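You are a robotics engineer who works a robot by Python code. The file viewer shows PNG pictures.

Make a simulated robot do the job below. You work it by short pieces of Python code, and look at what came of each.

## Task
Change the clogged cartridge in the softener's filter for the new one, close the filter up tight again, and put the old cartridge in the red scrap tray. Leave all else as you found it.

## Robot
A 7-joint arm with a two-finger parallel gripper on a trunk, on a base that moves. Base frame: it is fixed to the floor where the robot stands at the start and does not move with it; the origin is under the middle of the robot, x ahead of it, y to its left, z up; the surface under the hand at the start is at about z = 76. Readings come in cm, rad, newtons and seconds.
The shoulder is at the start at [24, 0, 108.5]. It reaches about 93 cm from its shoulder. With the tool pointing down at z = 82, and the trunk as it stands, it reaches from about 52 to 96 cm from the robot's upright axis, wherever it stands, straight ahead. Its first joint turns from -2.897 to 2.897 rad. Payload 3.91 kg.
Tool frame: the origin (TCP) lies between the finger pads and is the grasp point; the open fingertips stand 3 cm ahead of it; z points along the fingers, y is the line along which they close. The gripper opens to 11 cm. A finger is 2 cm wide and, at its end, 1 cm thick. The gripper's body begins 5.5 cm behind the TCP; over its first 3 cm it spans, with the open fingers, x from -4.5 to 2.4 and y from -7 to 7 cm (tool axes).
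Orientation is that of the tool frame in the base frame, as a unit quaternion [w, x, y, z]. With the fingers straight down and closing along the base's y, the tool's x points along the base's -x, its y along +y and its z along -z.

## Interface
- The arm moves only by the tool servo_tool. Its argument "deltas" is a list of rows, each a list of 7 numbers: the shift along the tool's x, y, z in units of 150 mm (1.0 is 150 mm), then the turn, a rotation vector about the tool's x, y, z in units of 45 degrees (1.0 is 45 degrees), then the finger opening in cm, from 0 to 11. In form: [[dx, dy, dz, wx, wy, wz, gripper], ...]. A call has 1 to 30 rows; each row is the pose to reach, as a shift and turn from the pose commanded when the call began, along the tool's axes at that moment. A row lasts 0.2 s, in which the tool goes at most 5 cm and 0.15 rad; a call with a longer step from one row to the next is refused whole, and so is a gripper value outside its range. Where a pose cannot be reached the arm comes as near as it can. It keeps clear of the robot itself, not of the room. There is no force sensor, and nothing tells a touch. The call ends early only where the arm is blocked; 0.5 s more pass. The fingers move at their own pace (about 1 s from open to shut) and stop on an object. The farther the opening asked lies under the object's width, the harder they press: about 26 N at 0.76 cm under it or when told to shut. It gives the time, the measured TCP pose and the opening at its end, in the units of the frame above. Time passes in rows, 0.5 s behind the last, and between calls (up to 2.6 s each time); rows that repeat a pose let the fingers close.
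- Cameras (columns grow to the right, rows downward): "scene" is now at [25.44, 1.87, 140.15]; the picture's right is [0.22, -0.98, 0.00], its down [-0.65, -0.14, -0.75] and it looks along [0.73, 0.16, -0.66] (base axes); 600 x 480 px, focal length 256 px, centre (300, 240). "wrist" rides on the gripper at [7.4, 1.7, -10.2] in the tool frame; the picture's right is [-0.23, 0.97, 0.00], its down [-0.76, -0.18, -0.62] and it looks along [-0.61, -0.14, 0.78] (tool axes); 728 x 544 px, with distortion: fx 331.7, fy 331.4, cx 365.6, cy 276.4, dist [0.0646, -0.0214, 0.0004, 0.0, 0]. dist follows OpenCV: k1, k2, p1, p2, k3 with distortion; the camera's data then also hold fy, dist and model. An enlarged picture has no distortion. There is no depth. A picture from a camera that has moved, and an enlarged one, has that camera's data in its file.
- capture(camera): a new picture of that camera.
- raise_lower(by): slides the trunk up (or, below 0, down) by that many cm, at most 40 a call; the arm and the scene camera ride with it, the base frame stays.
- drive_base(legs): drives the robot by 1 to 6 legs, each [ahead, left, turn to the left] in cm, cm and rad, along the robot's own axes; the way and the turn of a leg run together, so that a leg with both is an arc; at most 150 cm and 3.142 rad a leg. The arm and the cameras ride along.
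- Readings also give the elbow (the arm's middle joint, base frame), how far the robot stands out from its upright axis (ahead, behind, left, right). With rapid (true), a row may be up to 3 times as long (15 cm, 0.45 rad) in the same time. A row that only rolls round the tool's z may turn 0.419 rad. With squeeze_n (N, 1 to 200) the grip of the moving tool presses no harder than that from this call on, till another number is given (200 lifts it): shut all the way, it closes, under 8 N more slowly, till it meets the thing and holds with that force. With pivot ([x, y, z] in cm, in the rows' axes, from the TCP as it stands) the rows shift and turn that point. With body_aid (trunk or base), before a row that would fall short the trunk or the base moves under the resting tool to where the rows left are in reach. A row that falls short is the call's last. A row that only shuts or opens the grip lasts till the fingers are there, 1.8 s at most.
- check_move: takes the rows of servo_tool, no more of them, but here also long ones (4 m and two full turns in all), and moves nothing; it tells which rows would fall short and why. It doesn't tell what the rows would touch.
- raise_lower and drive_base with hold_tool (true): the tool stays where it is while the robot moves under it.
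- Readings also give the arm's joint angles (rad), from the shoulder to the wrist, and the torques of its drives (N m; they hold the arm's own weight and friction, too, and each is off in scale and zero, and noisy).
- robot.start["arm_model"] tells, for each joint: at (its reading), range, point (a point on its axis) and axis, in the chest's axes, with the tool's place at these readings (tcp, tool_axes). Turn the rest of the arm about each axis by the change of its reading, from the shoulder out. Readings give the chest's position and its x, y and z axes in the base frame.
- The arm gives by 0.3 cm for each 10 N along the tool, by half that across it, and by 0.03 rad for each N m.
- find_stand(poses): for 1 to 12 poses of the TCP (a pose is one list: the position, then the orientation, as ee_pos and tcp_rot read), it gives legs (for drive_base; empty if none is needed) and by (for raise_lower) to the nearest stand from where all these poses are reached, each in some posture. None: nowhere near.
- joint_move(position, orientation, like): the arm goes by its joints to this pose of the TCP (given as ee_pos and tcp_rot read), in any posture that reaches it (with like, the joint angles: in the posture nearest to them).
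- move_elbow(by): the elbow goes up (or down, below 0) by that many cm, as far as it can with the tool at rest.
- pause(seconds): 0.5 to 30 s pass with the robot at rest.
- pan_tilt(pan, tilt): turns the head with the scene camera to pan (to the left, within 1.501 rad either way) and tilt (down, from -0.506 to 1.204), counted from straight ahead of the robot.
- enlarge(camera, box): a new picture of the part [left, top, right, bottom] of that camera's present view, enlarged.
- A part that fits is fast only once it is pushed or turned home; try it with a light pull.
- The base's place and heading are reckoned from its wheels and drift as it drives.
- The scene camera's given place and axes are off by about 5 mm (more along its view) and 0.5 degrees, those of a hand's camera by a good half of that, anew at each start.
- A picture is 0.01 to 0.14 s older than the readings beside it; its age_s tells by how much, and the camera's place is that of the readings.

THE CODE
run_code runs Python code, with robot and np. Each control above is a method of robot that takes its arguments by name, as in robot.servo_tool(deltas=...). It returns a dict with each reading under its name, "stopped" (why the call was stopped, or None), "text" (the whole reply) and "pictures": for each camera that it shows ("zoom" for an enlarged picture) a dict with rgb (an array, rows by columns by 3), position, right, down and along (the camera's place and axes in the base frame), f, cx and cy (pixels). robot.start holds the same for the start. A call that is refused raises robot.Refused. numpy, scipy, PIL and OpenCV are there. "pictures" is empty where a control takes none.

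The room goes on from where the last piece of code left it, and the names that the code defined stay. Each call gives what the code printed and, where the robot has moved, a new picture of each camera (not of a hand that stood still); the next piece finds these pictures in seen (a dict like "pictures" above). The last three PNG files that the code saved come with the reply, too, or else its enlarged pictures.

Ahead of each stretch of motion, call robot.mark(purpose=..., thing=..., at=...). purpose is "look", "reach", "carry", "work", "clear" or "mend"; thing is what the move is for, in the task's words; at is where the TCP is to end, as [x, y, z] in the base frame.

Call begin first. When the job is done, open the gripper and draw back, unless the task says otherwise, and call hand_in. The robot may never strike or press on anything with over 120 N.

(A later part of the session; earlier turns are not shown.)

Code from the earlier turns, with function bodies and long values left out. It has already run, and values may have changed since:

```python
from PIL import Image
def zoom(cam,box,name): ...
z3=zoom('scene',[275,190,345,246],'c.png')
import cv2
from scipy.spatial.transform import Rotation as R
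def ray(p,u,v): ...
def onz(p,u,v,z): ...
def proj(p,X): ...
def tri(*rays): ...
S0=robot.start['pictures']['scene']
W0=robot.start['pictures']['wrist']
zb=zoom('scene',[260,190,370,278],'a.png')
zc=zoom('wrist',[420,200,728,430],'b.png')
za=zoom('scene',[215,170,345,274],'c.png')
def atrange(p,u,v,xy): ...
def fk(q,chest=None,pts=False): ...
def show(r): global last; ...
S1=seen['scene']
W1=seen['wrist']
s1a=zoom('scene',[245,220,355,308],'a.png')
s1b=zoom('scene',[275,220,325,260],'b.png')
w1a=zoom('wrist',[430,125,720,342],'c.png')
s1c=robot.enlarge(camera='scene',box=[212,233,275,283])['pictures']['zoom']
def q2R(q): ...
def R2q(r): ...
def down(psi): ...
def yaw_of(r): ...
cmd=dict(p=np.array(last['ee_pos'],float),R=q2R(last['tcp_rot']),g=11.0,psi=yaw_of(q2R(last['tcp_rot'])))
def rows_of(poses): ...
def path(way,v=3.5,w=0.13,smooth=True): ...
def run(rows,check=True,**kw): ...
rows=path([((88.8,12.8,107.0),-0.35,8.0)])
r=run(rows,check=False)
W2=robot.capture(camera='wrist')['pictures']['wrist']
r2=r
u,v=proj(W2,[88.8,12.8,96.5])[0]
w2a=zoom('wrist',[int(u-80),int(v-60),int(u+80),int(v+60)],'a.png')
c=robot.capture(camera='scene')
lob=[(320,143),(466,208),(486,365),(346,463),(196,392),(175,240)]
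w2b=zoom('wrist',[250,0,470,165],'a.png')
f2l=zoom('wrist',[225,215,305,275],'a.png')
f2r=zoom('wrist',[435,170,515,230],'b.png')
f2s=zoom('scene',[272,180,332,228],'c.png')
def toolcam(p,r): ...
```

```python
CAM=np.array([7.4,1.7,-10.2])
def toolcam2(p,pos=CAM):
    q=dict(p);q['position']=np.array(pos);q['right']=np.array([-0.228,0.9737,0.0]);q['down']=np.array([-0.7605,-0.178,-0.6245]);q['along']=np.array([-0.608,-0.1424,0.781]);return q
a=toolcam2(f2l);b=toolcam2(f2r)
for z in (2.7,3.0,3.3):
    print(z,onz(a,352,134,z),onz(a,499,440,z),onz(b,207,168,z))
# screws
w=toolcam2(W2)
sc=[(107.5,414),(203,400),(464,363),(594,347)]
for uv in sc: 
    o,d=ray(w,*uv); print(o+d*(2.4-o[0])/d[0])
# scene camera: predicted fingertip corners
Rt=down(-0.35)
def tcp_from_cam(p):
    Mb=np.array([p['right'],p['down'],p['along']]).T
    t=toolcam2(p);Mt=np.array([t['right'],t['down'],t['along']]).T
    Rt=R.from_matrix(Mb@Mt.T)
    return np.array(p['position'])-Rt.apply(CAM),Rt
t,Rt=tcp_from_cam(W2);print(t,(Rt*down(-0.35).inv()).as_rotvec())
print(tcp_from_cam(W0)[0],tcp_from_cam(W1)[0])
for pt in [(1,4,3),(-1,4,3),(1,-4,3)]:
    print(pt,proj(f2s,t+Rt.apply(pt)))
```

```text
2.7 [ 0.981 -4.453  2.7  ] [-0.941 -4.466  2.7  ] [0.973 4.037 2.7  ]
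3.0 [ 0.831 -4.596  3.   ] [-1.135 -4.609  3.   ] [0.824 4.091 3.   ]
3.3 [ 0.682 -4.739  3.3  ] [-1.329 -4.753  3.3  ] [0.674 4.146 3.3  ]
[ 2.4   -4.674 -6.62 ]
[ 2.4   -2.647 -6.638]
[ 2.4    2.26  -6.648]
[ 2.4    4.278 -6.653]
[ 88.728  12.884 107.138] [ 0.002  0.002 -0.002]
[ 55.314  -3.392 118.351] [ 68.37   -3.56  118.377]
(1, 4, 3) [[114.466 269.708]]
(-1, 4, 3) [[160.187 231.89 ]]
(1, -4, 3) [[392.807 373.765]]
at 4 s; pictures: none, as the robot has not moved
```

```python
robot.mark(purpose='reach',thing='filter knob',at=[88.8,12.5,102.0])
rows=path([((88.8,12.5,102.0),0.56,7.0)])
rows=[(p,psi,7.0) for p,psi,g in rows]
r3=run(rows,check=False)
W3=robot.capture(camera='wrist')['pictures']['wrist']
print(tcp_from_cam(W3)[0])
u,v=proj(W3,[88.8,12.5,97.5])[0];print(u,v)
w3a=zoom('wrist',[int(u-100),int(v-75),int(u+100),int(v+75)],'a.png')
s3a=zoom('scene',[270,200,330,248],'b.png')
w3b=zoom('wrist',[230,0,490,195],'c.png')
```

```text
{'stopped': None, 'time': 6.4, 'ee_pos': [88.66, 12.47, 102.02], 'tcp_rot': [0.002, -0.276, 0.961, 0.002], 'opening': 7.04, 'joint angles': [-1.072, 1.798, 1.431, 1.613, 1.342, 1.698, 2.009], 'joint torques': [1.17, 16.67, -7.51, -0.77, 0.04, -0.05, 0.18], 'elbow': [57.01, 28.92, 117.03], 'robot x, y, heading': [12.71, -0.24, -0.002], 'chest position': [26.96, -0.05, 108.46]}
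err [-0.14 -0.03  0.02] rot err [ 0.005 -0.003 -0.001]
[ 88.677  12.531 102.141]
364.63501311923574 210.12338079887724
at 6 s; pictures: scene, wrist, a.png, b.png, c.png
```

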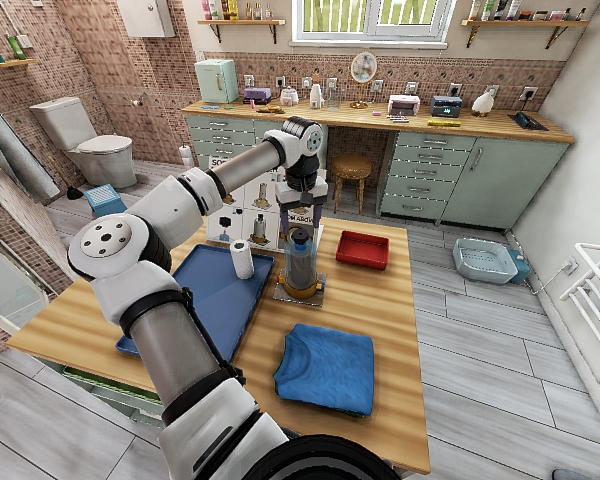

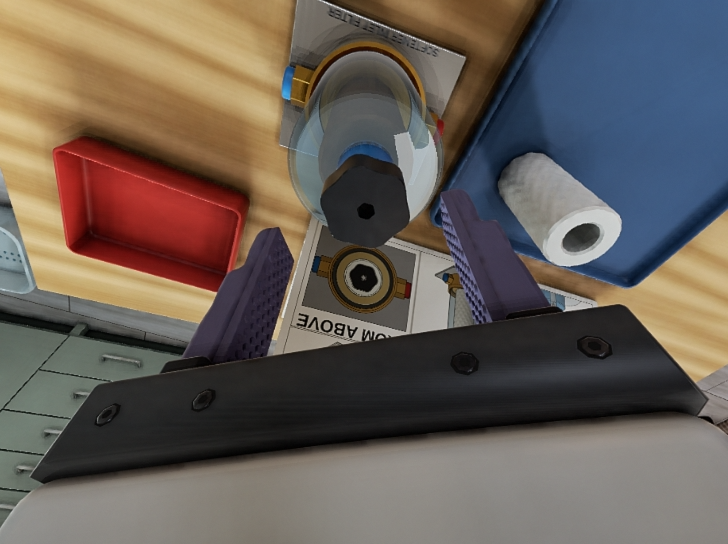

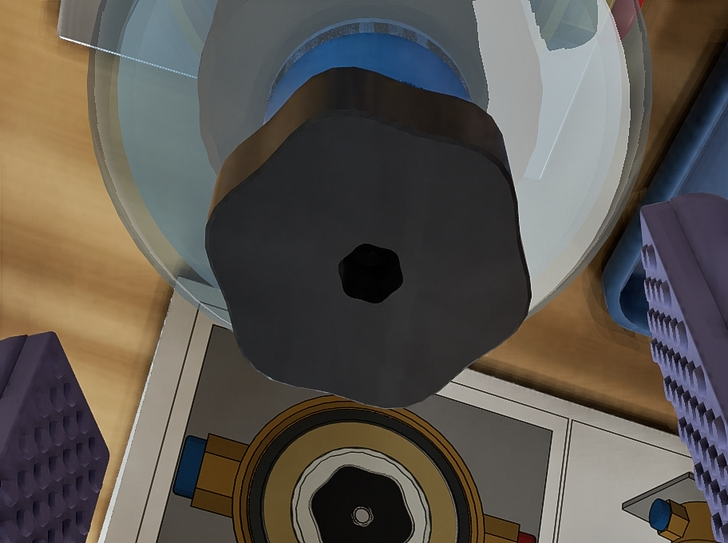

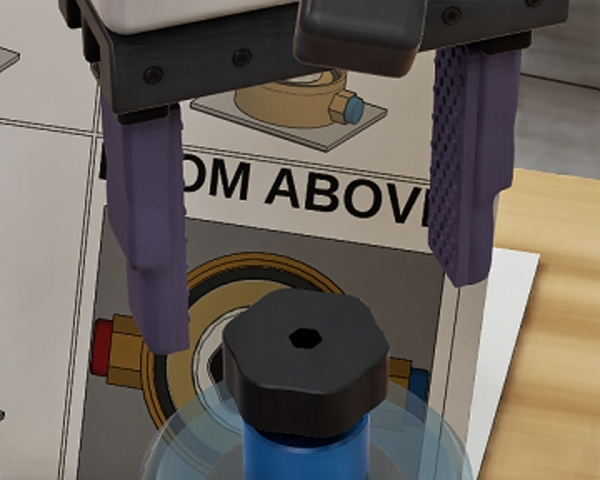

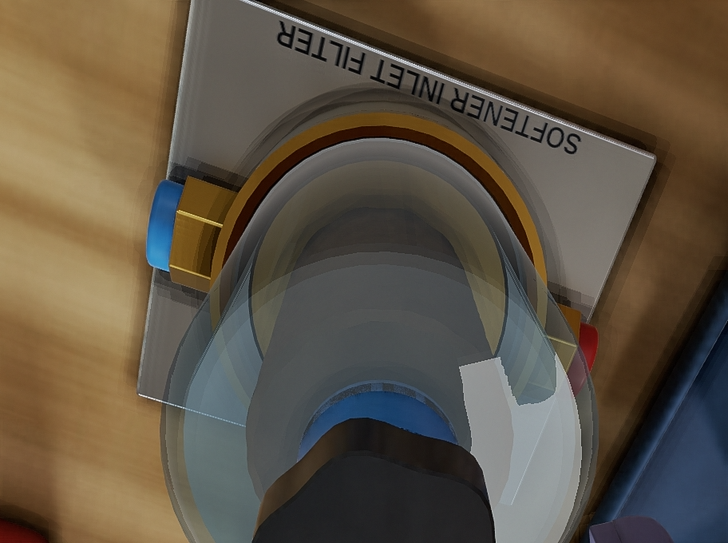

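```python
from scipy.optimize import least_squares
w3c=zoom('wrist',[480,135,640,275],'a.png')
w3r=zoom('wrist',[30,110,280,310],'b.png')
def norm_xy(p,u,v):
    o,d=ray(p,u,v);M=np.array([p['right'],p['down'],p['along']]);c=np.linalg.solve(M.T,d);return c[:2]/c[2]
def campose(p):
    M=np.array([p['right'],p['down'],p['along']]).T
    return np.array(p['position'],float),R.from_matrix(M)
# views: name -> (picture, kind, stand)
VIEWS={'S0':(S0,'s',0),'S1':(S1,'s',1),'W0':(W0,'w',0),'W1':(W1,'w',1),'W2':(W2,'w',1),'W3':(W3,'w',1)}
OBS=[]
def ob(view,pic,name,uv,sig=2.0): OBS.append((view,name,norm_xy(pic,*uv),sig/pic['f']))
for vw,pic,uv in [('S0',z3,(302,138)),('S1',s1b,(307,162)),('W2',w2a,(331,312)),('W3',w3a,(370.5,273)),('S1',s3a,(306,338))]: ob(vw,pic,'knob',uv,1.5)
for vw,pic,uv in [('S0',zb,(376,452)),('S1',s1a,(419,467)),('W0',zc,(75,85)),('W1',w1a,(38,108)),('W2',w2b,(75,290))]: ob(vw,pic,'nr',uv,1.5)
for vw,pic,uv in [('S0',zb,(134,420)),('S1',s1a,(152,425)),('W1',w1a,(285,44)),('W3',w3b,(656,155))]: ob(vw,pic,'nl',uv,1.5)
for vw,pic,uv in [('S0',zb,(392,314)),('S1',s1a,(444,293)),('W0',zc,(90,203)),('W1',w1a,(59,268)),('W3',w3b,(137,395))]: ob(vw,pic,'fr',uv,1.5)
for vw,pic,uv in [('S0',zb,(171,289)),('S1',s1a,(202,262)),('W2',w2b,(658,340))]: ob(vw,pic,'fl',uv,1.5)
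for vw,pic,uv in [('S0',za,(184,229)),('S1',s1c,(263,121)),('W0',zc,(533,195)),('W1',w1a,(603,210))]: ob(vw,pic,'cart',uv,2)
ob('W3',W3,'cart',(581,238.5),1)
for vw,pic,uv in [('S0',S0,(421.5,397)),('S1',S1,(430.5,472)),('W0',W0,(234,73))]: ob(vw,pic,'tc',uv,1)
# finger corners: (view, handview, sx, sy, xy, sig)
FO=[]
def fo(view,pic,hand,sx,sy,uv,sig): FO.append((view,hand,sx,sy,norm_xy(pic,*uv),sig/pic['f']))
fo('W2',f2l,'W2',1,-1,(352,134),6);fo('W2',f2l,'W2',-1,-1,(499,440),8);fo('W2',f2r,'W2',1,1,(207,168),6)
fo('W3',w3a,'W3',1,-1,(55,331),3);fo('W3',w3a,'W3',-1,-1,(110,450),4);fo('W3',w3a,'W3',1,1,(640,207),3)
fo('S1',f2s,'W2',1,1,(110,303),3);fo('S1',f2s,'W2',-1,1,(156,267),3);fo('S1',f2s,'W2',1,-1,(412,420),5)
fo('S1',s3a,'W3',1,1,(188,349),3);fo('S1',s3a,'W3',1,-1,(457,287),3);fo('S1',s3a,'W3',-1,-1,(429,243),3)
GAP={'W2':8.44,'W3':7.04}
P0={'knob':[88.8,12.5,97.5],'nr':[82,5,76],'nl':[82,20,76],'fr':[94,5,76],'fl':[94,20,76],'cart':[90,32,88],'tc':[50,-21,76]}
def solve_ba(verbose=True):
    vn=list(VIEWS);pn=list(P0);gn=list(GAP)
    def unpack(x):
        d={};d['s']=x[0:6];d['w']=x[6:12];d['dr']=x[12:15];d['fw']=x[15];d['fz']=x[16];i=17
        d['v']={n:x[i+6*k:i+6*k+6] for k,n in enumerate(vn)};i+=6*len(vn)
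        d['g']={n:x[i+k] for k,n in enumerate(gn)};i+=len(gn)
        d['P']={n:x[i+3*k:i+3*k+3] for k,n in enumerate(pn)}
        return d
    def nominal(d,n):
        pic,kind,st=VIEWS[n];t,Rc=campose(pic);e=d['v'][n]
        t=t+e[:3];Rc=R.from_rotvec(e[3:])*Rc
        if st==0:
            Rz=R.from_rotvec([0,0,d['dr'][2]]);t=Rz.apply(t)+[d['dr'][0],d['dr'][1],0];Rc=Rz*Rc
        return t,Rc
    tc=toolcam2(W2);Rct=R.from_matrix(np.array([tc['right'],tc['down'],tc['along']]).T)
    def res(x):
        d=unpack(x);out=[];C={};N={}
        for n in vn:
            t,Rc=N[n]=nominal(d,n);m=d[VIEWS[n][1]]
            C[n]=(t+Rc.apply(m[:3]),(Rc*R.from_rotvec(m[3:])).as_matrix().T)
        for v,n,xy,s in OBS:
            c=C[v][1]@(d['P'][n]-C[v][0]);out+=list((c[:2]/c[2]-xy)/s)
        for v,h,sx,sy,xy,s in FO:
            t,Rc=N[h];Rt=Rc*Rct.inv();X=t+Rt.apply(np.array([sx*d['fw'],sy*d['g'][h]/2,d['fz']])-CAM)
            c=C[v][1]@(X-C[v][0]);out+=list((c[:2]/c[2]-xy)/s)
        out+=list(d['s']/[.5,.5,.8,.009,.009,.009])+list(d['w']/[.3,.3,.4,.005,.005,.005])+list(d['dr']/[.3,.3,.005])+[(d['fw']-1)/.05,(d['fz']-3)/.08]
        for n in vn: out+=list(d['v'][n]/[.06,.06,.06,.002,.002,.002])
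        for n in gn: out.append((d['g'][n]-GAP[n])/.15)
        return np.array(out)
    x0=np.r_[np.zeros(15),1,3,np.zeros(6*len(vn)),[GAP[n] for n in gn],np.concatenate([P0[n] for n in pn])]
    s=least_squares(res,x0,loss='soft_l1',x_scale='jac');d=unpack(s.x)
    sd=unpack(np.sqrt(np.diag(np.linalg.pinv(s.jac.T@s.jac))))
    if verbose:
        print('cost',s.cost,len(s.fun),'max',np.abs(s.fun).max())
        for k in('s','w','dr','fw','fz','g'):print(k,d[k])
        for n in vn: print(n,d['v'][n])
        for n in pn: print(n,d['P'][n],sd['P'][n])
    return d
BA=solve_ba()
```

```text
cost 13.576828172804262 139 max 2.232454149369277
s [-0.088 -0.918  0.034 -0.    -0.002  0.003]
w [ 0.21  -0.176 -0.028 -0.001 -0.    -0.001]
dr [ 0.233  0.066 -0.003]
fw 0.9639498546380257
fz 3.0029823670799147
g {'W2': np.float64(8.628084776153111), 'W3': np.float64(7.210179452019774)}
S0 [-0.004  0.006 -0.007  0.001  0.001  0.   ]
S1 [ 0.008 -0.004  0.012 -0.    -0.001 -0.   ]
W0 [ 0.011 -0.003 -0.002  0.    -0.    -0.001]
W1 [-0.003 -0.006  0.003 -0.     0.    -0.   ]
W2 [-0.083 -0.017 -0.029 -0.     0.001  0.   ]
W3 [ 0.046  0.025  0.022  0.    -0.001  0.   ]
knob [88.412 12.658 98.003] [0.095 0.056 0.13 ]
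nr [82.589  5.066 76.6  ] [0.143 0.115 0.243]
nl [82.011 19.808 76.785] [0.157 0.115 0.269]
fr [94.881  5.409 76.603] [0.218 0.119 0.316]
fl [94.327 20.322 76.594] [0.191 0.14  0.326]
cart [89.677 31.512 89.02 ] [0.189 0.182 0.252]
tc [ 50.995 -20.261  76.128] [0.251 0.412 0.966]
at 6 s; pictures: a.png, b.png
```

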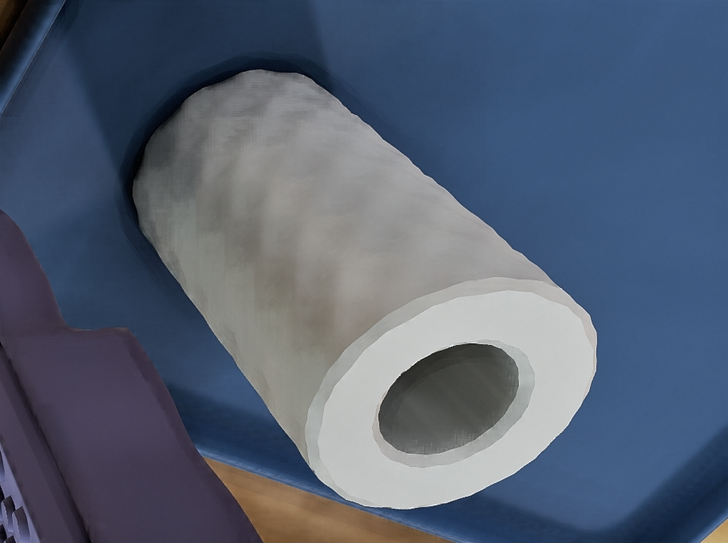

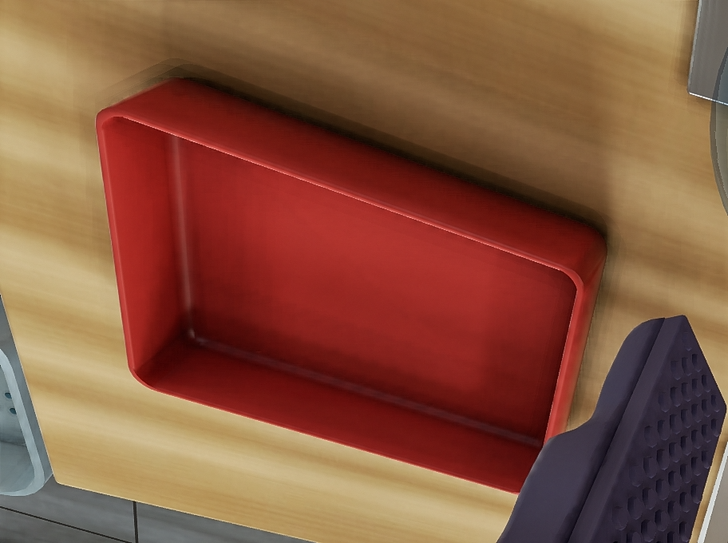

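```python
def fix(p,kind,e=None):
    t,Rc=campose(p);m=BA[kind]
    if e is not None: t=t+e[:3];Rc=R.from_rotvec(e[3:])*Rc
    q=dict(p);q['position']=t+Rc.apply(m[:3]);M=(Rc*R.from_rotvec(m[3:])).as_matrix()
    q['right'],q['down'],q['along']=M.T;return q
AX=np.array([88.43,12.65])
def overlay(p,circs,name,scale=1.5,gain=1.0):
    im=np.clip(p['rgb'].astype(float)*gain,0,255).astype(np.uint8)
    im=cv2.resize(im,None,fx=scale,fy=scale,interpolation=cv2.INTER_CUBIC)
    cols=[(255,0,0),(0,255,0),(255,255,0),(255,0,255),(0,255,255),(255,128,0),(255,255,255)]
    th=np.linspace(0,2*np.pi,73)
    for k,(cx,cy,z,rad) in enumerate(circs):
        pts=proj(p,np.c_[cx+rad*np.cos(th),cy+rad*np.sin(th),np.full_like(th,z)])
        pts=(pts+0.5)*scale-0.5
        for a in pts: cv2.circle(im,(int(round(a[0]*8)),int(round(a[1]*8))),6,cols[k%7],-1,cv2.LINE_AA,3)
    Image.fromarray(im).save(name)
def front(p,u,v,rad,c=None,side=-1):
    # point where the ray meets the vertical cylinder of radius rad
    c=AX if c is None else np.array(c);o,d=ray(p,u,v);a=d[:2]@d[:2];b=2*d[:2]@(o[:2]-c);cc=(o[:2]-c)@(o[:2]-c)-rad**2
    t=(-b+side*np.sqrt(b*b-4*a*cc))/(2*a);return o+t*d
F1b=fix(s1b,'s');F1a=fix(s1a,'s');F3a=fix(w3a,'w',BA['v']['W3']);F2a=fix(w2a,'w',BA['v']['W2'])
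c0=onz(F3a,370.5,273,98.0);print(c0)
for uv in [(345,110),(500,160),(529,305),(404,408),(246,360),(207,232)]:
    d=onz(F3a,*uv,98.0)-c0;print(np.hypot(d[0],d[1]).round(2),np.degrees(np.arctan2(d[1],d[0])).round(1))
def halfw(p,u1,u2,v):
    out=[]
    for u in (u1,u2):
        o,d=ray(p,u,v);n=np.array([-d[1],d[0]]);n/=np.linalg.norm(n);out.append(n@(AX-o[:2]))
    return out
print('neck r',halfw(F1b,232,383,310),'bowl r',halfw(F1b,109,506,350),'old cart r',halfw(F1b,185,431,450))
print('knob top front',front(F1b,330,226,2.2),'knob bottom front',front(F1b,330,282,2.2))
print('neck top front',front(F1b,305,294,1.65),'neck bottom',front(F1b,305,364,1.65),front(F1b,305,380,1.65))
overlay(F1a,[(*AX,98,2.2),(*AX,96.2,2.2),(*AX,95.4,1.65),(*AX,93.2,1.65),(*AX,92.6,4.45),(*AX,80.2,5.3),(*AX,76.65,5.3)],'a.png',2)
```

```text
[88.403 12.654 98.   ]
2.18 -153.1
2.21 153.0
2.16 96.2
2.17 31.5
2.16 -33.3
2.16 -86.7
neck r [np.float64(-1.7546574678458595), np.float64(1.6394513652534968)] bowl r [np.float64(-4.560136318766482), np.float64(4.439677831344295)] old cart r [np.float64(-2.9379508896076243), np.float64(2.824716666056237)]
knob top front [86.41  11.779 98.04 ] knob bottom front [86.411 11.775 96.444]
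neck top front [86.798 12.408 95.624] neck bottom [86.797 12.414 93.516] [86.797 12.415 93.022]
at 6 s; pictures: a.png
```

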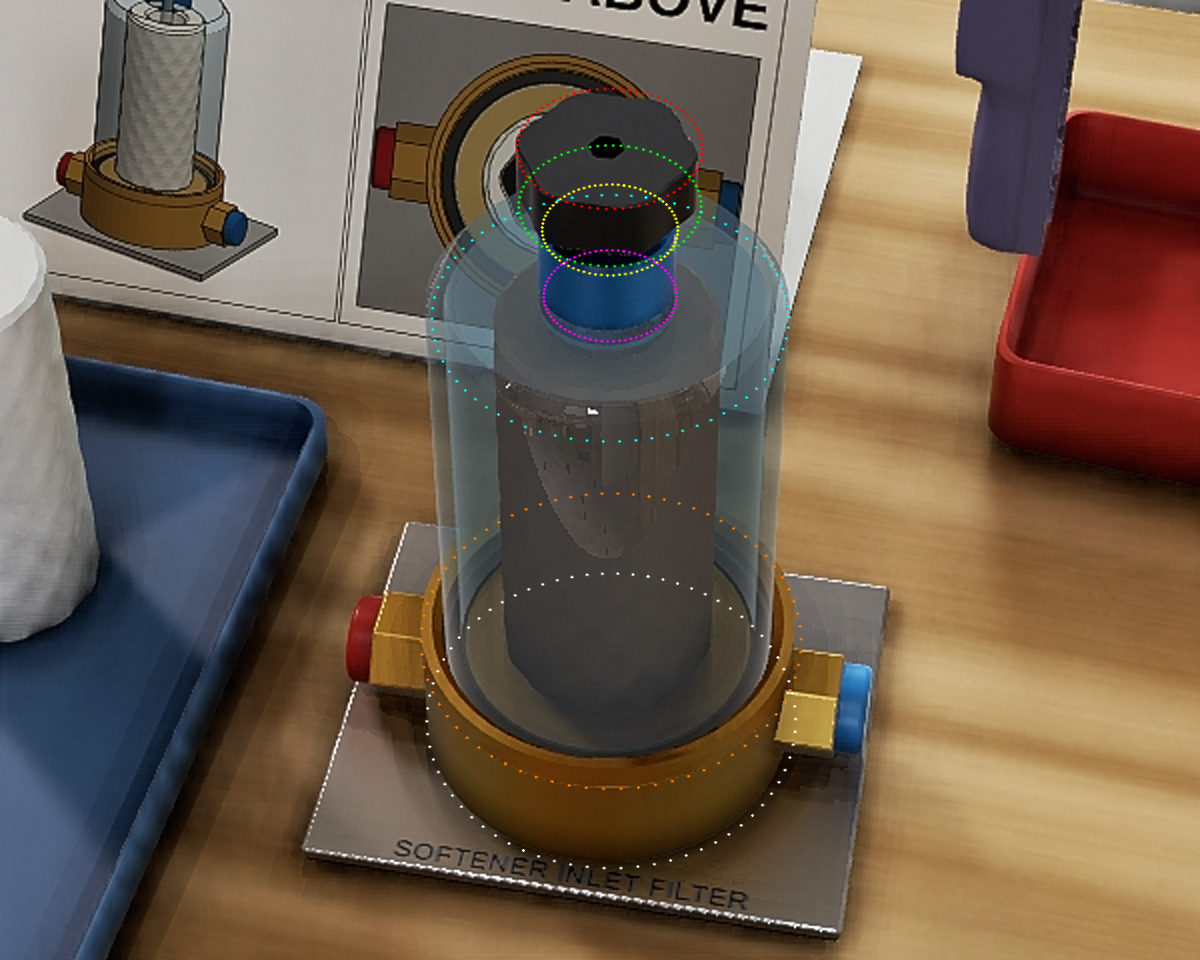

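```python
def rows_of2(rows):
    out=[]
    for p,psi,g in rows:
        d=cmd['R'].inv().apply(np.array(p,float)-cmd['p'])/15.0
        out.append([float(d[0]),float(d[1]),float(d[2]),0.0,0.0,float(-(psi-cmd['psi'])/(np.pi/4)),float(g)])
    return out
def run(rows,check=False,**kw):
    d=rows_of2(rows)
    if check:
        c=robot.check_move(deltas=d);print('check:',c['text'][:600])
        if check=='only' or 'every row is in reach' not in c['text']: return c
    r=robot.servo_tool(deltas=d,**kw)
    cmd.update(p=np.array(rows[-1][0],float),R=down(rows[-1][1]),g=rows[-1][2],psi=rows[-1][1])
    show(r)
    if r['stopped'] or 'short' in r['text']: print('TEXT',r['text'])
    print('err',np.array(r['ee_pos'])-cmd['p'],'rot err',(q2R(r['tcp_rot'])*cmd['R'].inv()).as_rotvec())
    return r
def wcap():
    p=robot.capture(camera='wrist')['pictures']['wrist'];t,Rt=tcp_from_cam(p)
    print('tcp(cam)',t,'-cmd',t-cmd['p']);return p
def zoom_at(cam,X,hw,name=None,full=None):
    full=full or robot.capture(camera=cam)['pictures'][cam]
    u,v=proj(fix(full,cam[0]),X)[0];H,W=full['rgb'].shape[:2];hh=hw*H/W
    l=int(np.clip(u-hw,0,W-2*hw));t=int(np.clip(v-hh,0,H-2*hh))
    p=robot.enlarge(camera=cam,box=[l,t,int(l+2*hw),int(t+2*hh)])['pictures']['zoom']
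    if name: Image.fromarray(p['rgb']).save(name)
    return fix(p,cam[0])
A=np.array([88.54,12.62])
robot.mark(purpose='reach',thing='filter knob',at=[88.43,12.65,99.0])
rows=[((*A,100.7),0.55,6.0),((*A,99.4),0.55,6.0),((*A,98.9),0.55,6.0),((*A,98.9),0.55,0.0)]
r4=run(rows)
W4=wcap()
w4a=zoom_at('wrist',[*AX,98],110,'a.png',W4)
s4a=zoom_at('scene',[*AX,97],30,'b.png')
```

```text
{'stopped': None, 'time': 8.7, 'ee_pos': [88.61, 12.65, 98.99], 'tcp_rot': [0.001, -0.272, 0.962, 0.001], 'opening': 4.26, 'joint angles': [-1.082, 1.759, 1.466, 1.641, 1.377, 1.662, 2.012], 'joint torques': [1.59, 17.29, -7.45, 0.24, -0.55, 0.77, 0.11], 'elbow': [56.87, 29.27, 115.68], 'robot x, y, heading': [12.71, -0.24, -0.002], 'chest position': [26.99, -0.04, 108.46]}
err [0.07 0.03 0.09] rot err [ 0.002 -0.001  0.001]
tcp(cam) [88.766 12.888 99.001] -cmd [0.226 0.268 0.101]
at 9 s; pictures: scene, wrist, a.png, b.png
```

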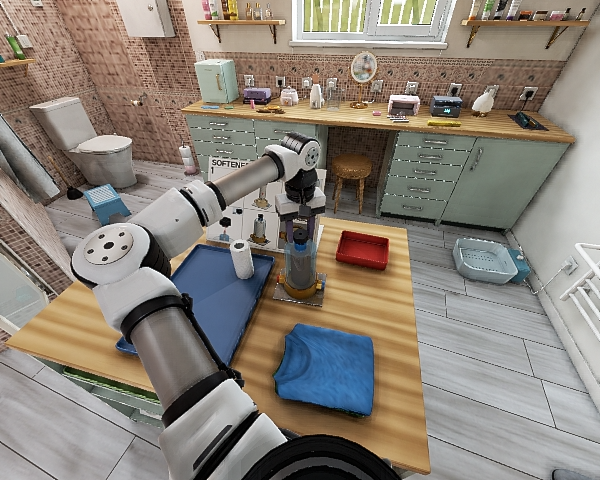

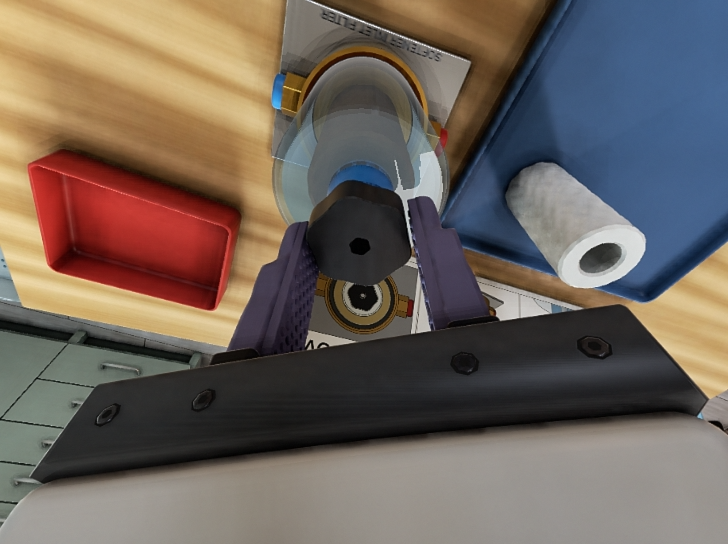

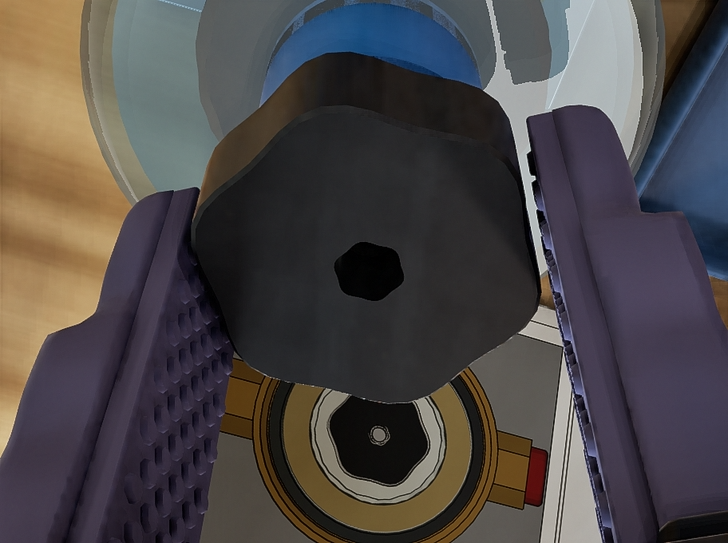

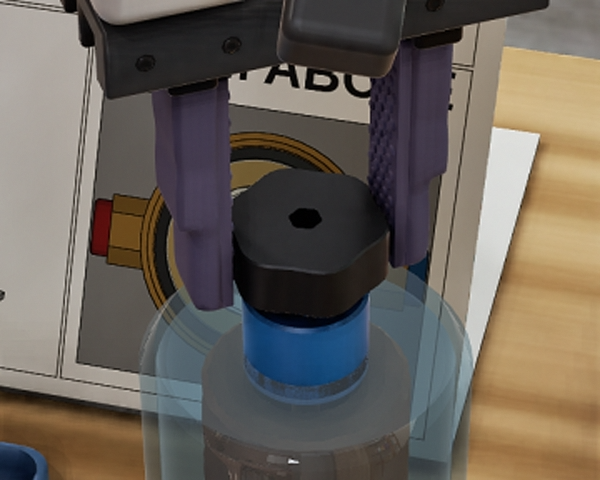

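```python
_t=toolcam2(W2);RCT=R.from_matrix(np.array([_t['right'],_t['down'],_t['along']]).T)
def intool(p):
    q=dict(p);m=BA['w'];q['position']=CAM+RCT.apply(m[:3]);M=(RCT*R.from_rotvec(m[3:])).as_matrix();q['right'],q['down'],q['along']=M.T;return q
T4=intool(w4a)
for z in (0.8,1.0,1.2):
    c0=onz(T4,369,271,z);print(z,c0)
    print([ (onz(T4,*uv,z)-c0).round(2)[:2] for uv in [(340,108),(505,160),(540,300),(405,402),(240,355),(195,230)]])
print('fingers',onz(T4,198,187,3),onz(T4,527,118,3))
T3=intool(w3a);print(onz(T3,55,331,3),onz(T3,110,450,3),onz(T3,640,207,3),onz(T3,370.5,273,4.15))
print('scene knob',onz(s4a,304,218,98.0), 'earlier',onz(fix(s3a,'s'),306,338,98.0))
for uv,pt in [((232,306),(1,2.13,3)),((395,266),(1,-2.13,3))]:
    print(onz(s4a,*uv,96.0)-down(0.55).apply([0.96*pt[0],pt[1]+0.09*np.sign(pt[1]),3]))
for uv,pt in [((188,349),(1,3.52,3)),((457,287),(1,-3.52,3))]:
    print(onz(fix(s3a,'s'),*uv,99.15)-down(0.56).apply([0.96*pt[0],pt[1]+0.09*np.sign(pt[1]),3]))
```

```text
0.8 [0.529 0.067 0.8  ]
[array([2.08, 0.19]), array([1.07, 1.8 ]), array([-0.87,  1.91]), array([-2.08, -0.03]), array([-0.85, -1.87]), array([ 1.  , -1.81])]
1.0 [0.401 0.033 1.   ]
[array([2.12, 0.2 ]), array([1.09, 1.84]), array([-0.89,  1.94]), array([-2.11, -0.03]), array([-0.87, -1.91]), array([ 1.02, -1.85])]
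1.2 [ 0.274 -0.002  1.2  ]
[array([2.16, 0.2 ]), array([1.11, 1.87]), array([-0.91,  1.98]), array([-2.15, -0.03]), array([-0.88, -1.94]), array([ 1.04, -1.88])]
fingers [ 0.954 -2.227  3.   ] [0.944 2.229 3.   ]
[ 0.956 -3.602  3.   ] [-0.912 -3.588  3.   ] [0.956 3.61  3.   ] [0.258 0.252 4.15 ]
scene knob [88.407 12.752 98.   ] earlier [88.41  12.697 98.   ]
[88.838 12.951 99.   ]
[88.948 12.878 99.   ]
[ 88.785  12.662 102.15 ]
[ 88.774  12.601 102.15 ]
at 9 s; pictures: none, as the robot has not moved
```

```python
for r in (r2,r3,r4):
    p,M=fk(r['joint angles'],np.array(r['chest position']));print(p,r['ee_pos'],r['chest position'],r['chest axes'],M[:,2])
print(r4['text'])
```

```text
[ 88.498  13.048 106.866] [88.53, 12.8, 107.08] [26.96, -0.05, 108.46] [[1.0, -0.0025, 0.0], [0.0025, 1.0, 0.0001], [0.0, -0.0001, 1.0]] [-0.003 -0.    -1.   ]
[ 88.605  12.706 101.904] [88.66, 12.47, 102.02] [26.96, -0.05, 108.46] [[1.0, -0.0025, 0.0001], [0.0025, 1.0, 0.0], [-0.0001, 0.0, 1.0]] [ 0.003  0.006 -1.   ]
[88.529 12.882 98.96 ] [88.61, 12.65, 98.99] [26.99, -0.04, 108.46] [[1.0, -0.0025, -0.0003], [0.0025, 1.0, 0.0], [0.0003, 0.0, 1.0]] [-0.     0.003 -1.   ]
time: 8.7
ee_pos: [88.61, 12.65, 98.99]
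tcp_rot: [0.001, -0.272, 0.962, 0.001]
opening: 4.26
joint angles: [-1.082, 1.759, 1.466, 1.641, 1.377, 1.662, 2.012]
joint torques: [1.59, 17.29, -7.45, 0.24, -0.55, 0.77, 0.11]
elbow: [56.87, 29.27, 115.68]
joints allow a turn about the tool's z of: [0.873, -5.061]
trunk travel left (down, up): [-60.0, 8.2]
robot x, y, heading: [12.71, -0.24, -0.002]
stands out: [80.6, 34.0, 36.5, 34.0]
chest position: [26.99, -0.04, 108.46]
chest axes: [[1.0, -0.0025, -0.0003], [0.0025, 1.0, 0.0], [0.0003, 0.0, 1.0]]
head pan, tilt: [0.218, 0.728]
at 9 s; pictures: none, as the robot has not moved
```

```python
def roll(angles,k,dz=None,g=None,check=False,**kw):
    """turn about the vertical axis through tool point k; angles = changes of yaw (ccw from above +)"""
    g=cmd['g'] if g is None else g
    dz=np.zeros(len(angles)) if dz is None else dz
    d=[[0,0,float(-h/15),0,0,float(-a/(np.pi/4)),g] for a,h in zip(angles,dz)]
    k3=np.array([k[0],k[1],0.0])
    if check:
        try: print(robot.check_move(deltas=d,pivot=list(map(float,k3)))['text'])
        except Exception as e: print('check',e)
        return
    r=robot.servo_tool(deltas=d,pivot=list(map(float,k3)),**kw)
    Rn=down(cmd['psi']+angles[-1])
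    cmd.update(p=cmd['p']+cmd['R'].apply(k3)-Rn.apply(k3)+[0,0,dz[-1]],R=Rn,psi=cmd['psi']+angles[-1],g=g)
    show(r)
    if r['stopped'] or 'short' in r['text']: print('TEXT',r['text'])
    print('err',np.array(r['ee_pos'])-cmd['p'],'rot err',(q2R(r['tcp_rot'])*cmd['R'].inv()).as_rotvec())
    return r
K=(0.33,0.03)
robot.mark(purpose='work',thing='filter knob: unscrew',at=[88.5,12.6,99.0])
r5=roll([0.06,0.16,0.29,0.43,0.57,0.7],K)
W5=wcap()
w5a=zoom_at('wrist',[*AX,98],110,'a.png',W5)
s5a=zoom_at('scene',[*AX,88],55,'b.png')
```

```text
{'stopped': None, 'time': 10.3, 'ee_pos': [88.46, 12.8, 99.05], 'tcp_rot': [0.002, -0.584, 0.812, 0.002], 'opening': 4.26, 'joint angles': [-1.091, 1.817, 1.513, 1.641, 1.323, 1.613, 1.332], 'joint torques': [0.02, 16.69, -6.45, -0.09, -0.31, 0.63, 0.13], 'elbow': [56.4, 29.08, 117.33], 'robot x, y, heading': [12.71, -0.24, -0.002], 'chest position': [27.03, -0.05, 108.29]}
err [0.084 0.023 0.15 ] rot err [ 0.006 -0.001 -0.003]
tcp(cam) [88.492 12.979 99.268] -cmd [0.116 0.203 0.368]
at 10 s; pictures: scene, wrist, a.png, b.png
```

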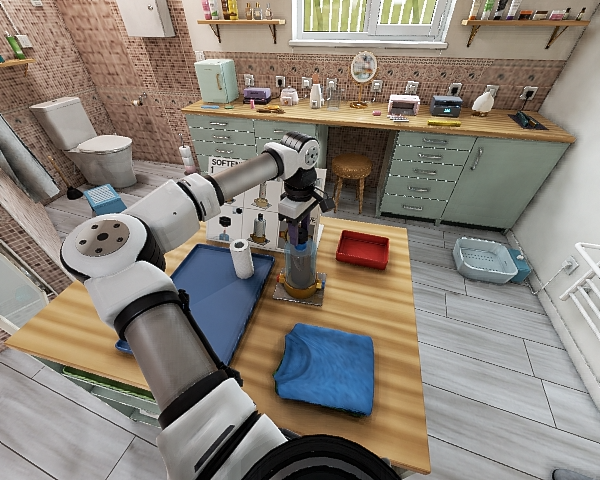

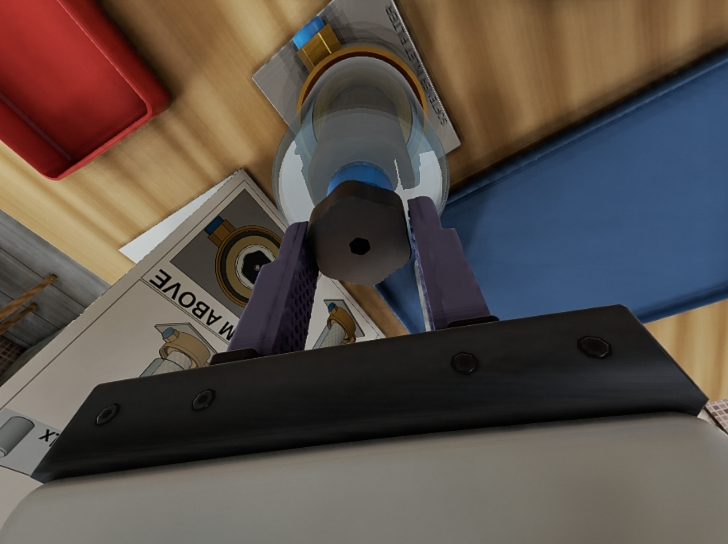

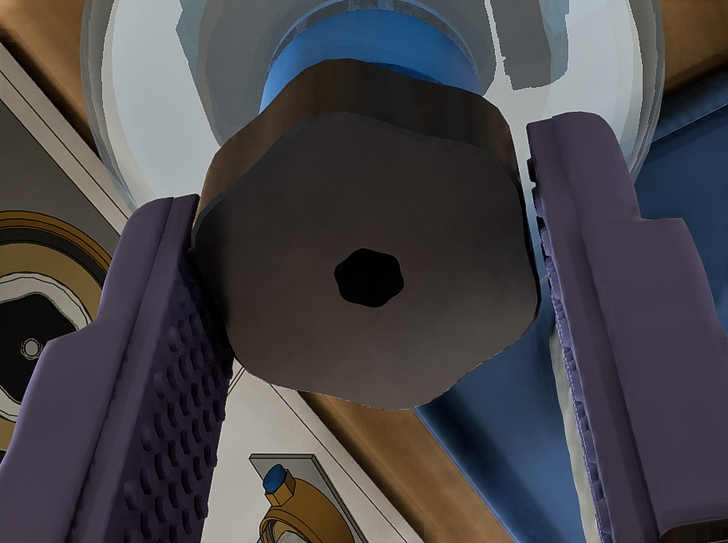

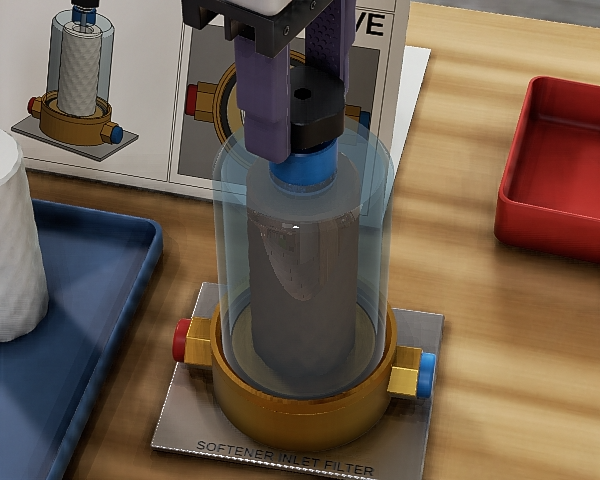

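```python
def ramp(total,step=0.36):
    n=int(np.ceil(abs(total)/step))+1
    v=np.ones(n);v[0]=0.5;v[-1]=0.5
    return list(np.cumsum(v)/v.sum()*total)
r6=roll(ramp(4.2),K)
W6=wcap()
w6a=zoom_at('wrist',[*AX,98],110,'a.png',W6)
s6a=zoom_at('scene',[*AX,97],30,'b.png')
print(r6['text'])
```

```text
{'stopped': None, 'time': 13.2, 'ee_pos': [88.53, 12.45, 99.1], 'tcp_rot': [0.0, 0.407, 0.913, 0.002], 'opening': 4.26, 'joint angles': [-1.082, 1.963, 1.653, 1.646, 1.187, 1.468, -2.834], 'joint torques': [0.97, 14.71, -5.05, 1.33, -1.21, 1.18, 0.11], 'elbow': [56.23, 27.71, 121.73], 'robot x, y, heading': [12.71, -0.24, -0.002], 'chest position': [27.01, -0.04, 108.4]}
err [0.087 0.241 0.2  ] rot err [ 0.004 -0.002 -0.005]
tcp(cam) [88.664 12.289 99.062] -cmd [0.221 0.081 0.162]
time: 13.2
ee_pos: [88.53, 12.45, 99.1]
tcp_rot: [0.0, 0.407, 0.913, 0.002]
opening: 4.26
joint angles: [-1.082, 1.963, 1.653, 1.646, 1.187, 1.468, -2.834]
joint torques: [0.97, 14.71, -5.05, 1.33, -1.21, 1.18, 0.11]
elbow: [56.23, 27.71, 121.73]
joints allow a turn about the tool's z of: [5.934, -0.175]
trunk travel left (down, up): [-60.0, 8.2]
robot x, y, heading: [12.71, -0.24, -0.002]
stands out: [81.3, 34.0, 35.5, 34.0]
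chest position: [27.01, -0.04, 108.4]
chest axes: [[1.0, -0.0025, -0.0002], [0.0025, 1.0, -0.0001], [0.0002, 0.0001, 1.0]]
head pan, tilt: [0.218, 0.728]
at 13 s; pictures: scene, wrist, a.png, b.png
```

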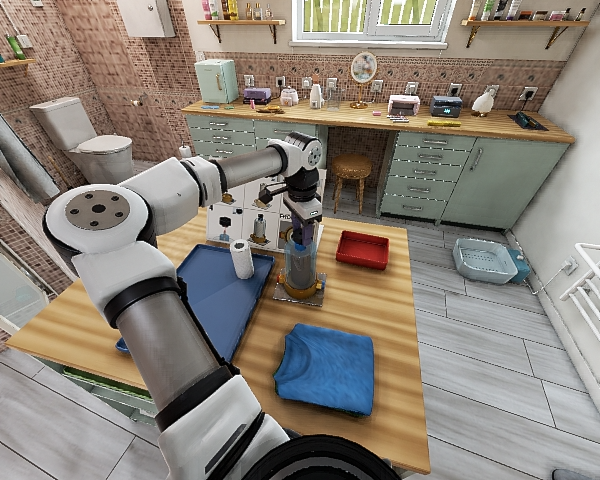

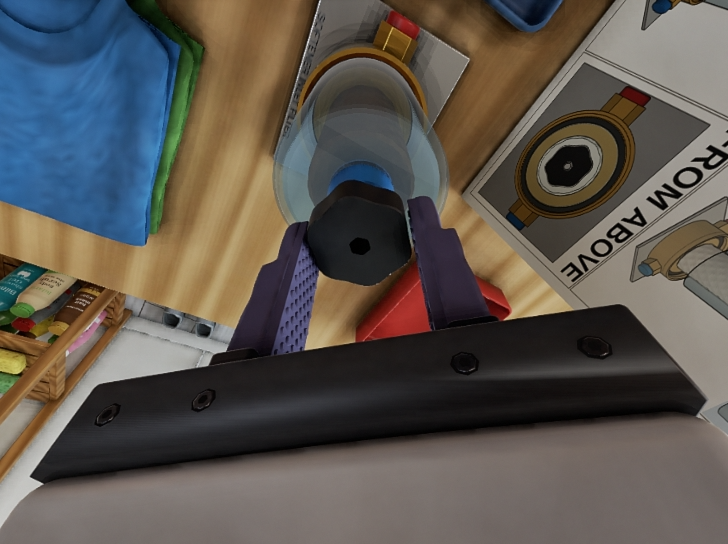

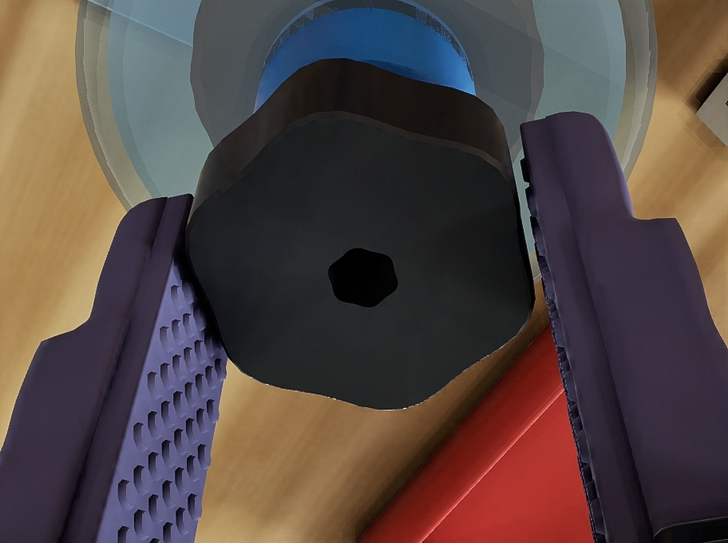

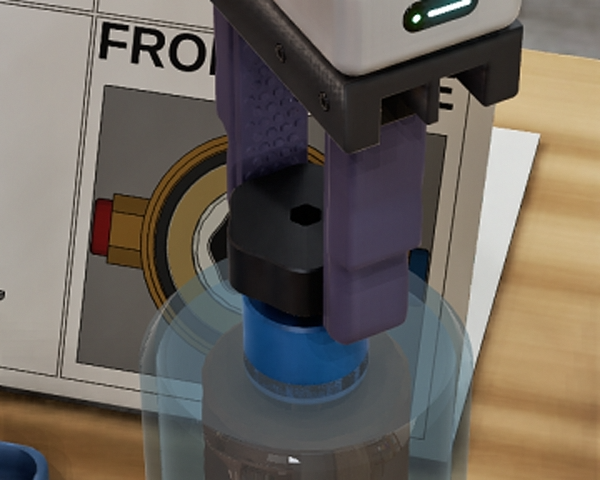

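```python
A=np.array([88.45,12.58])
robot.mark(purpose='reach',thing='filter knob: new hold',at=[88.43,12.65,99.1])
psi0=cmd['psi']
rows=[(cmd['p'].copy(),psi0,5.8),((*A,99.0),psi0,5.8)]+[((*A,99.0),psi0+a,5.8) for a in ramp(-5.76,0.41)]
r7=run(rows)
W7=wcap()
w7a=zoom_at('wrist',[*AX,98],110,'a.png',W7)
s7a=zoom_at('scene',[*AX,97],30,'b.png')
w7h=zoom_at('wrist',[*AX,98.1],25,None,W7)
Image.fromarray(np.clip((w7h['rgb']/255.)**0.5*1.6*255,0,255).astype(np.uint8)).save('c.png')
```

```text
{'stopped': None, 'time': 17.6, 'ee_pos': [88.44, 12.72, 99.12], 'tcp_rot': [0.0, 0.155, 0.988, -0.002], 'opening': 5.73, 'joint angles': [-1.075, 1.681, 1.389, 1.642, 1.443, 1.742, 2.861], 'joint torques': [1.35, 17.38, -7.99, 0.37, 0.04, 0.02, 0.1], 'elbow': [57.32, 29.67, 113.18], 'robot x, y, heading': [12.71, -0.24, -0.002], 'chest position': [27.01, -0.05, 108.38]}
err [-0.01  0.14  0.12] rot err [-0.004  0.001 -0.001]
tcp(cam) [88.619 12.696 99.149] -cmd [0.169 0.116 0.149]
at 18 s; pictures: scene, wrist, a.png, b.png, c.png
```

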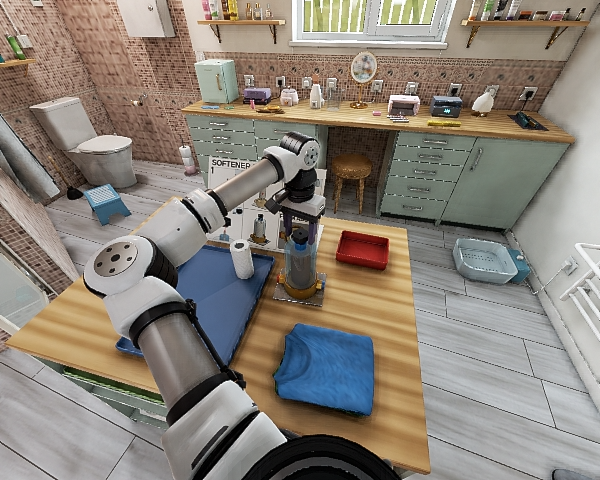

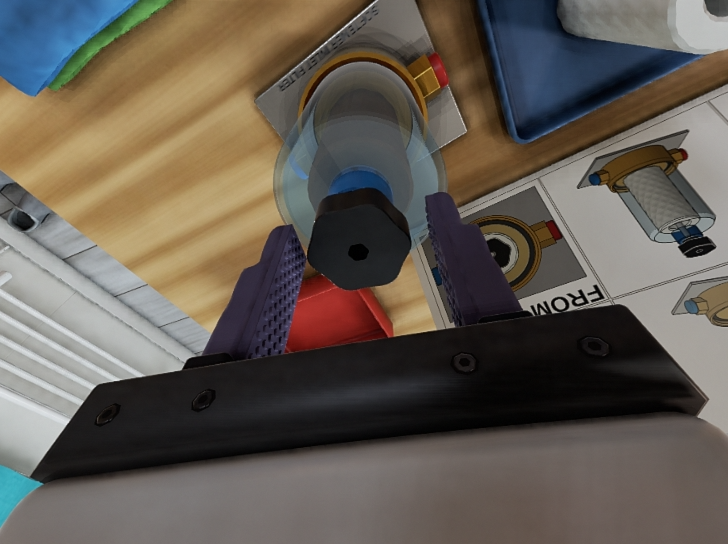

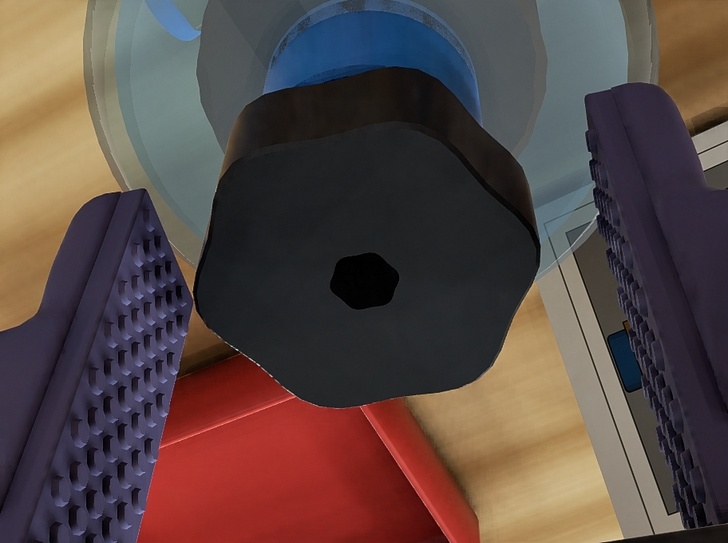

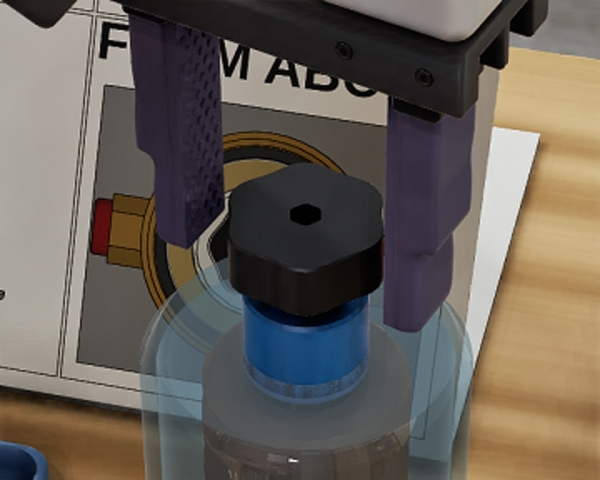

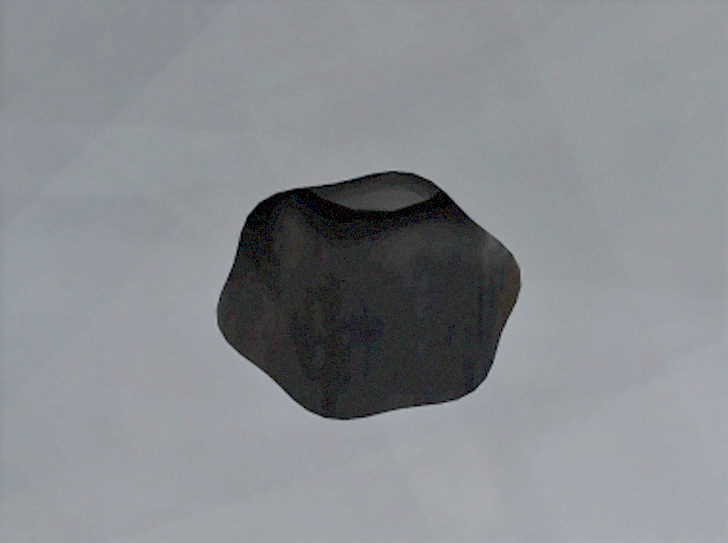

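```python
T7=intool(w7a)
for z in (0.9,1.05,1.2):
    c0=onz(T7,365,281,z);print(z,c0,[np.linalg.norm((onz(T7,*uv,z)-c0)).round(2) for uv in [(415,123),(540,250),(490,372),(315,405),(197,300),(232,163)]])
print('scene',[atrange(p,*uv,AX) for p,uv in [(s4a,(304,218)),(s6a,(306,214.5)),(s7a,(306,214))]])
robot.mark(purpose='work',thing='filter knob: unscrew',at=[88.43,12.65,99.1])
r8=run([((*A,99.0),cmd['psi'],0.0)])
W8=wcap()
w8a=zoom_at('wrist',[*AX,98],110,'a.png',W8)
```

```text
0.9 [ 0.198 -0.066  0.9  ] [np.float64(2.16), np.float64(2.12), np.float64(2.13), np.float64(2.1), np.float64(2.08), np.float64(2.17)]
1.05 [ 0.099 -0.093  1.05 ] [np.float64(2.19), np.float64(2.15), np.float64(2.16), np.float64(2.13), np.float64(2.11), np.float64(2.2)]
1.2 [-0.001 -0.12   1.2  ] [np.float64(2.22), np.float64(2.18), np.float64(2.19), np.float64(2.16), np.float64(2.14), np.float64(2.23)]
scene [array([88.408, 12.752, 97.999]), array([88.419, 12.699, 98.084]), array([88.42 , 12.696, 98.082])]
{'stopped': None, 'time': 18.8, 'ee_pos': [88.43, 12.55, 99.08], 'tcp_rot': [-0.002, 0.156, 0.988, -0.002], 'opening': 4.25, 'joint angles': [-1.073, 1.681, 1.391, 1.644, 1.442, 1.742, 2.861], 'joint torques': [-0.07, 18.09, -7.98, -0.75, 0.97, -0.05, 0.12], 'elbow': [57.22, 29.83, 113.13], 'robot x, y, heading': [12.71, -0.24, -0.004], 'chest position': [26.99, -0.07, 108.39]}
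err [-0.02 -0.03  0.08] rot err [-0.003  0.005 -0.003]
tcp(cam) [88.481 12.597 99.188] -cmd [0.031 0.017 0.188]
at 19 s; pictures: scene, wrist, a.png
```

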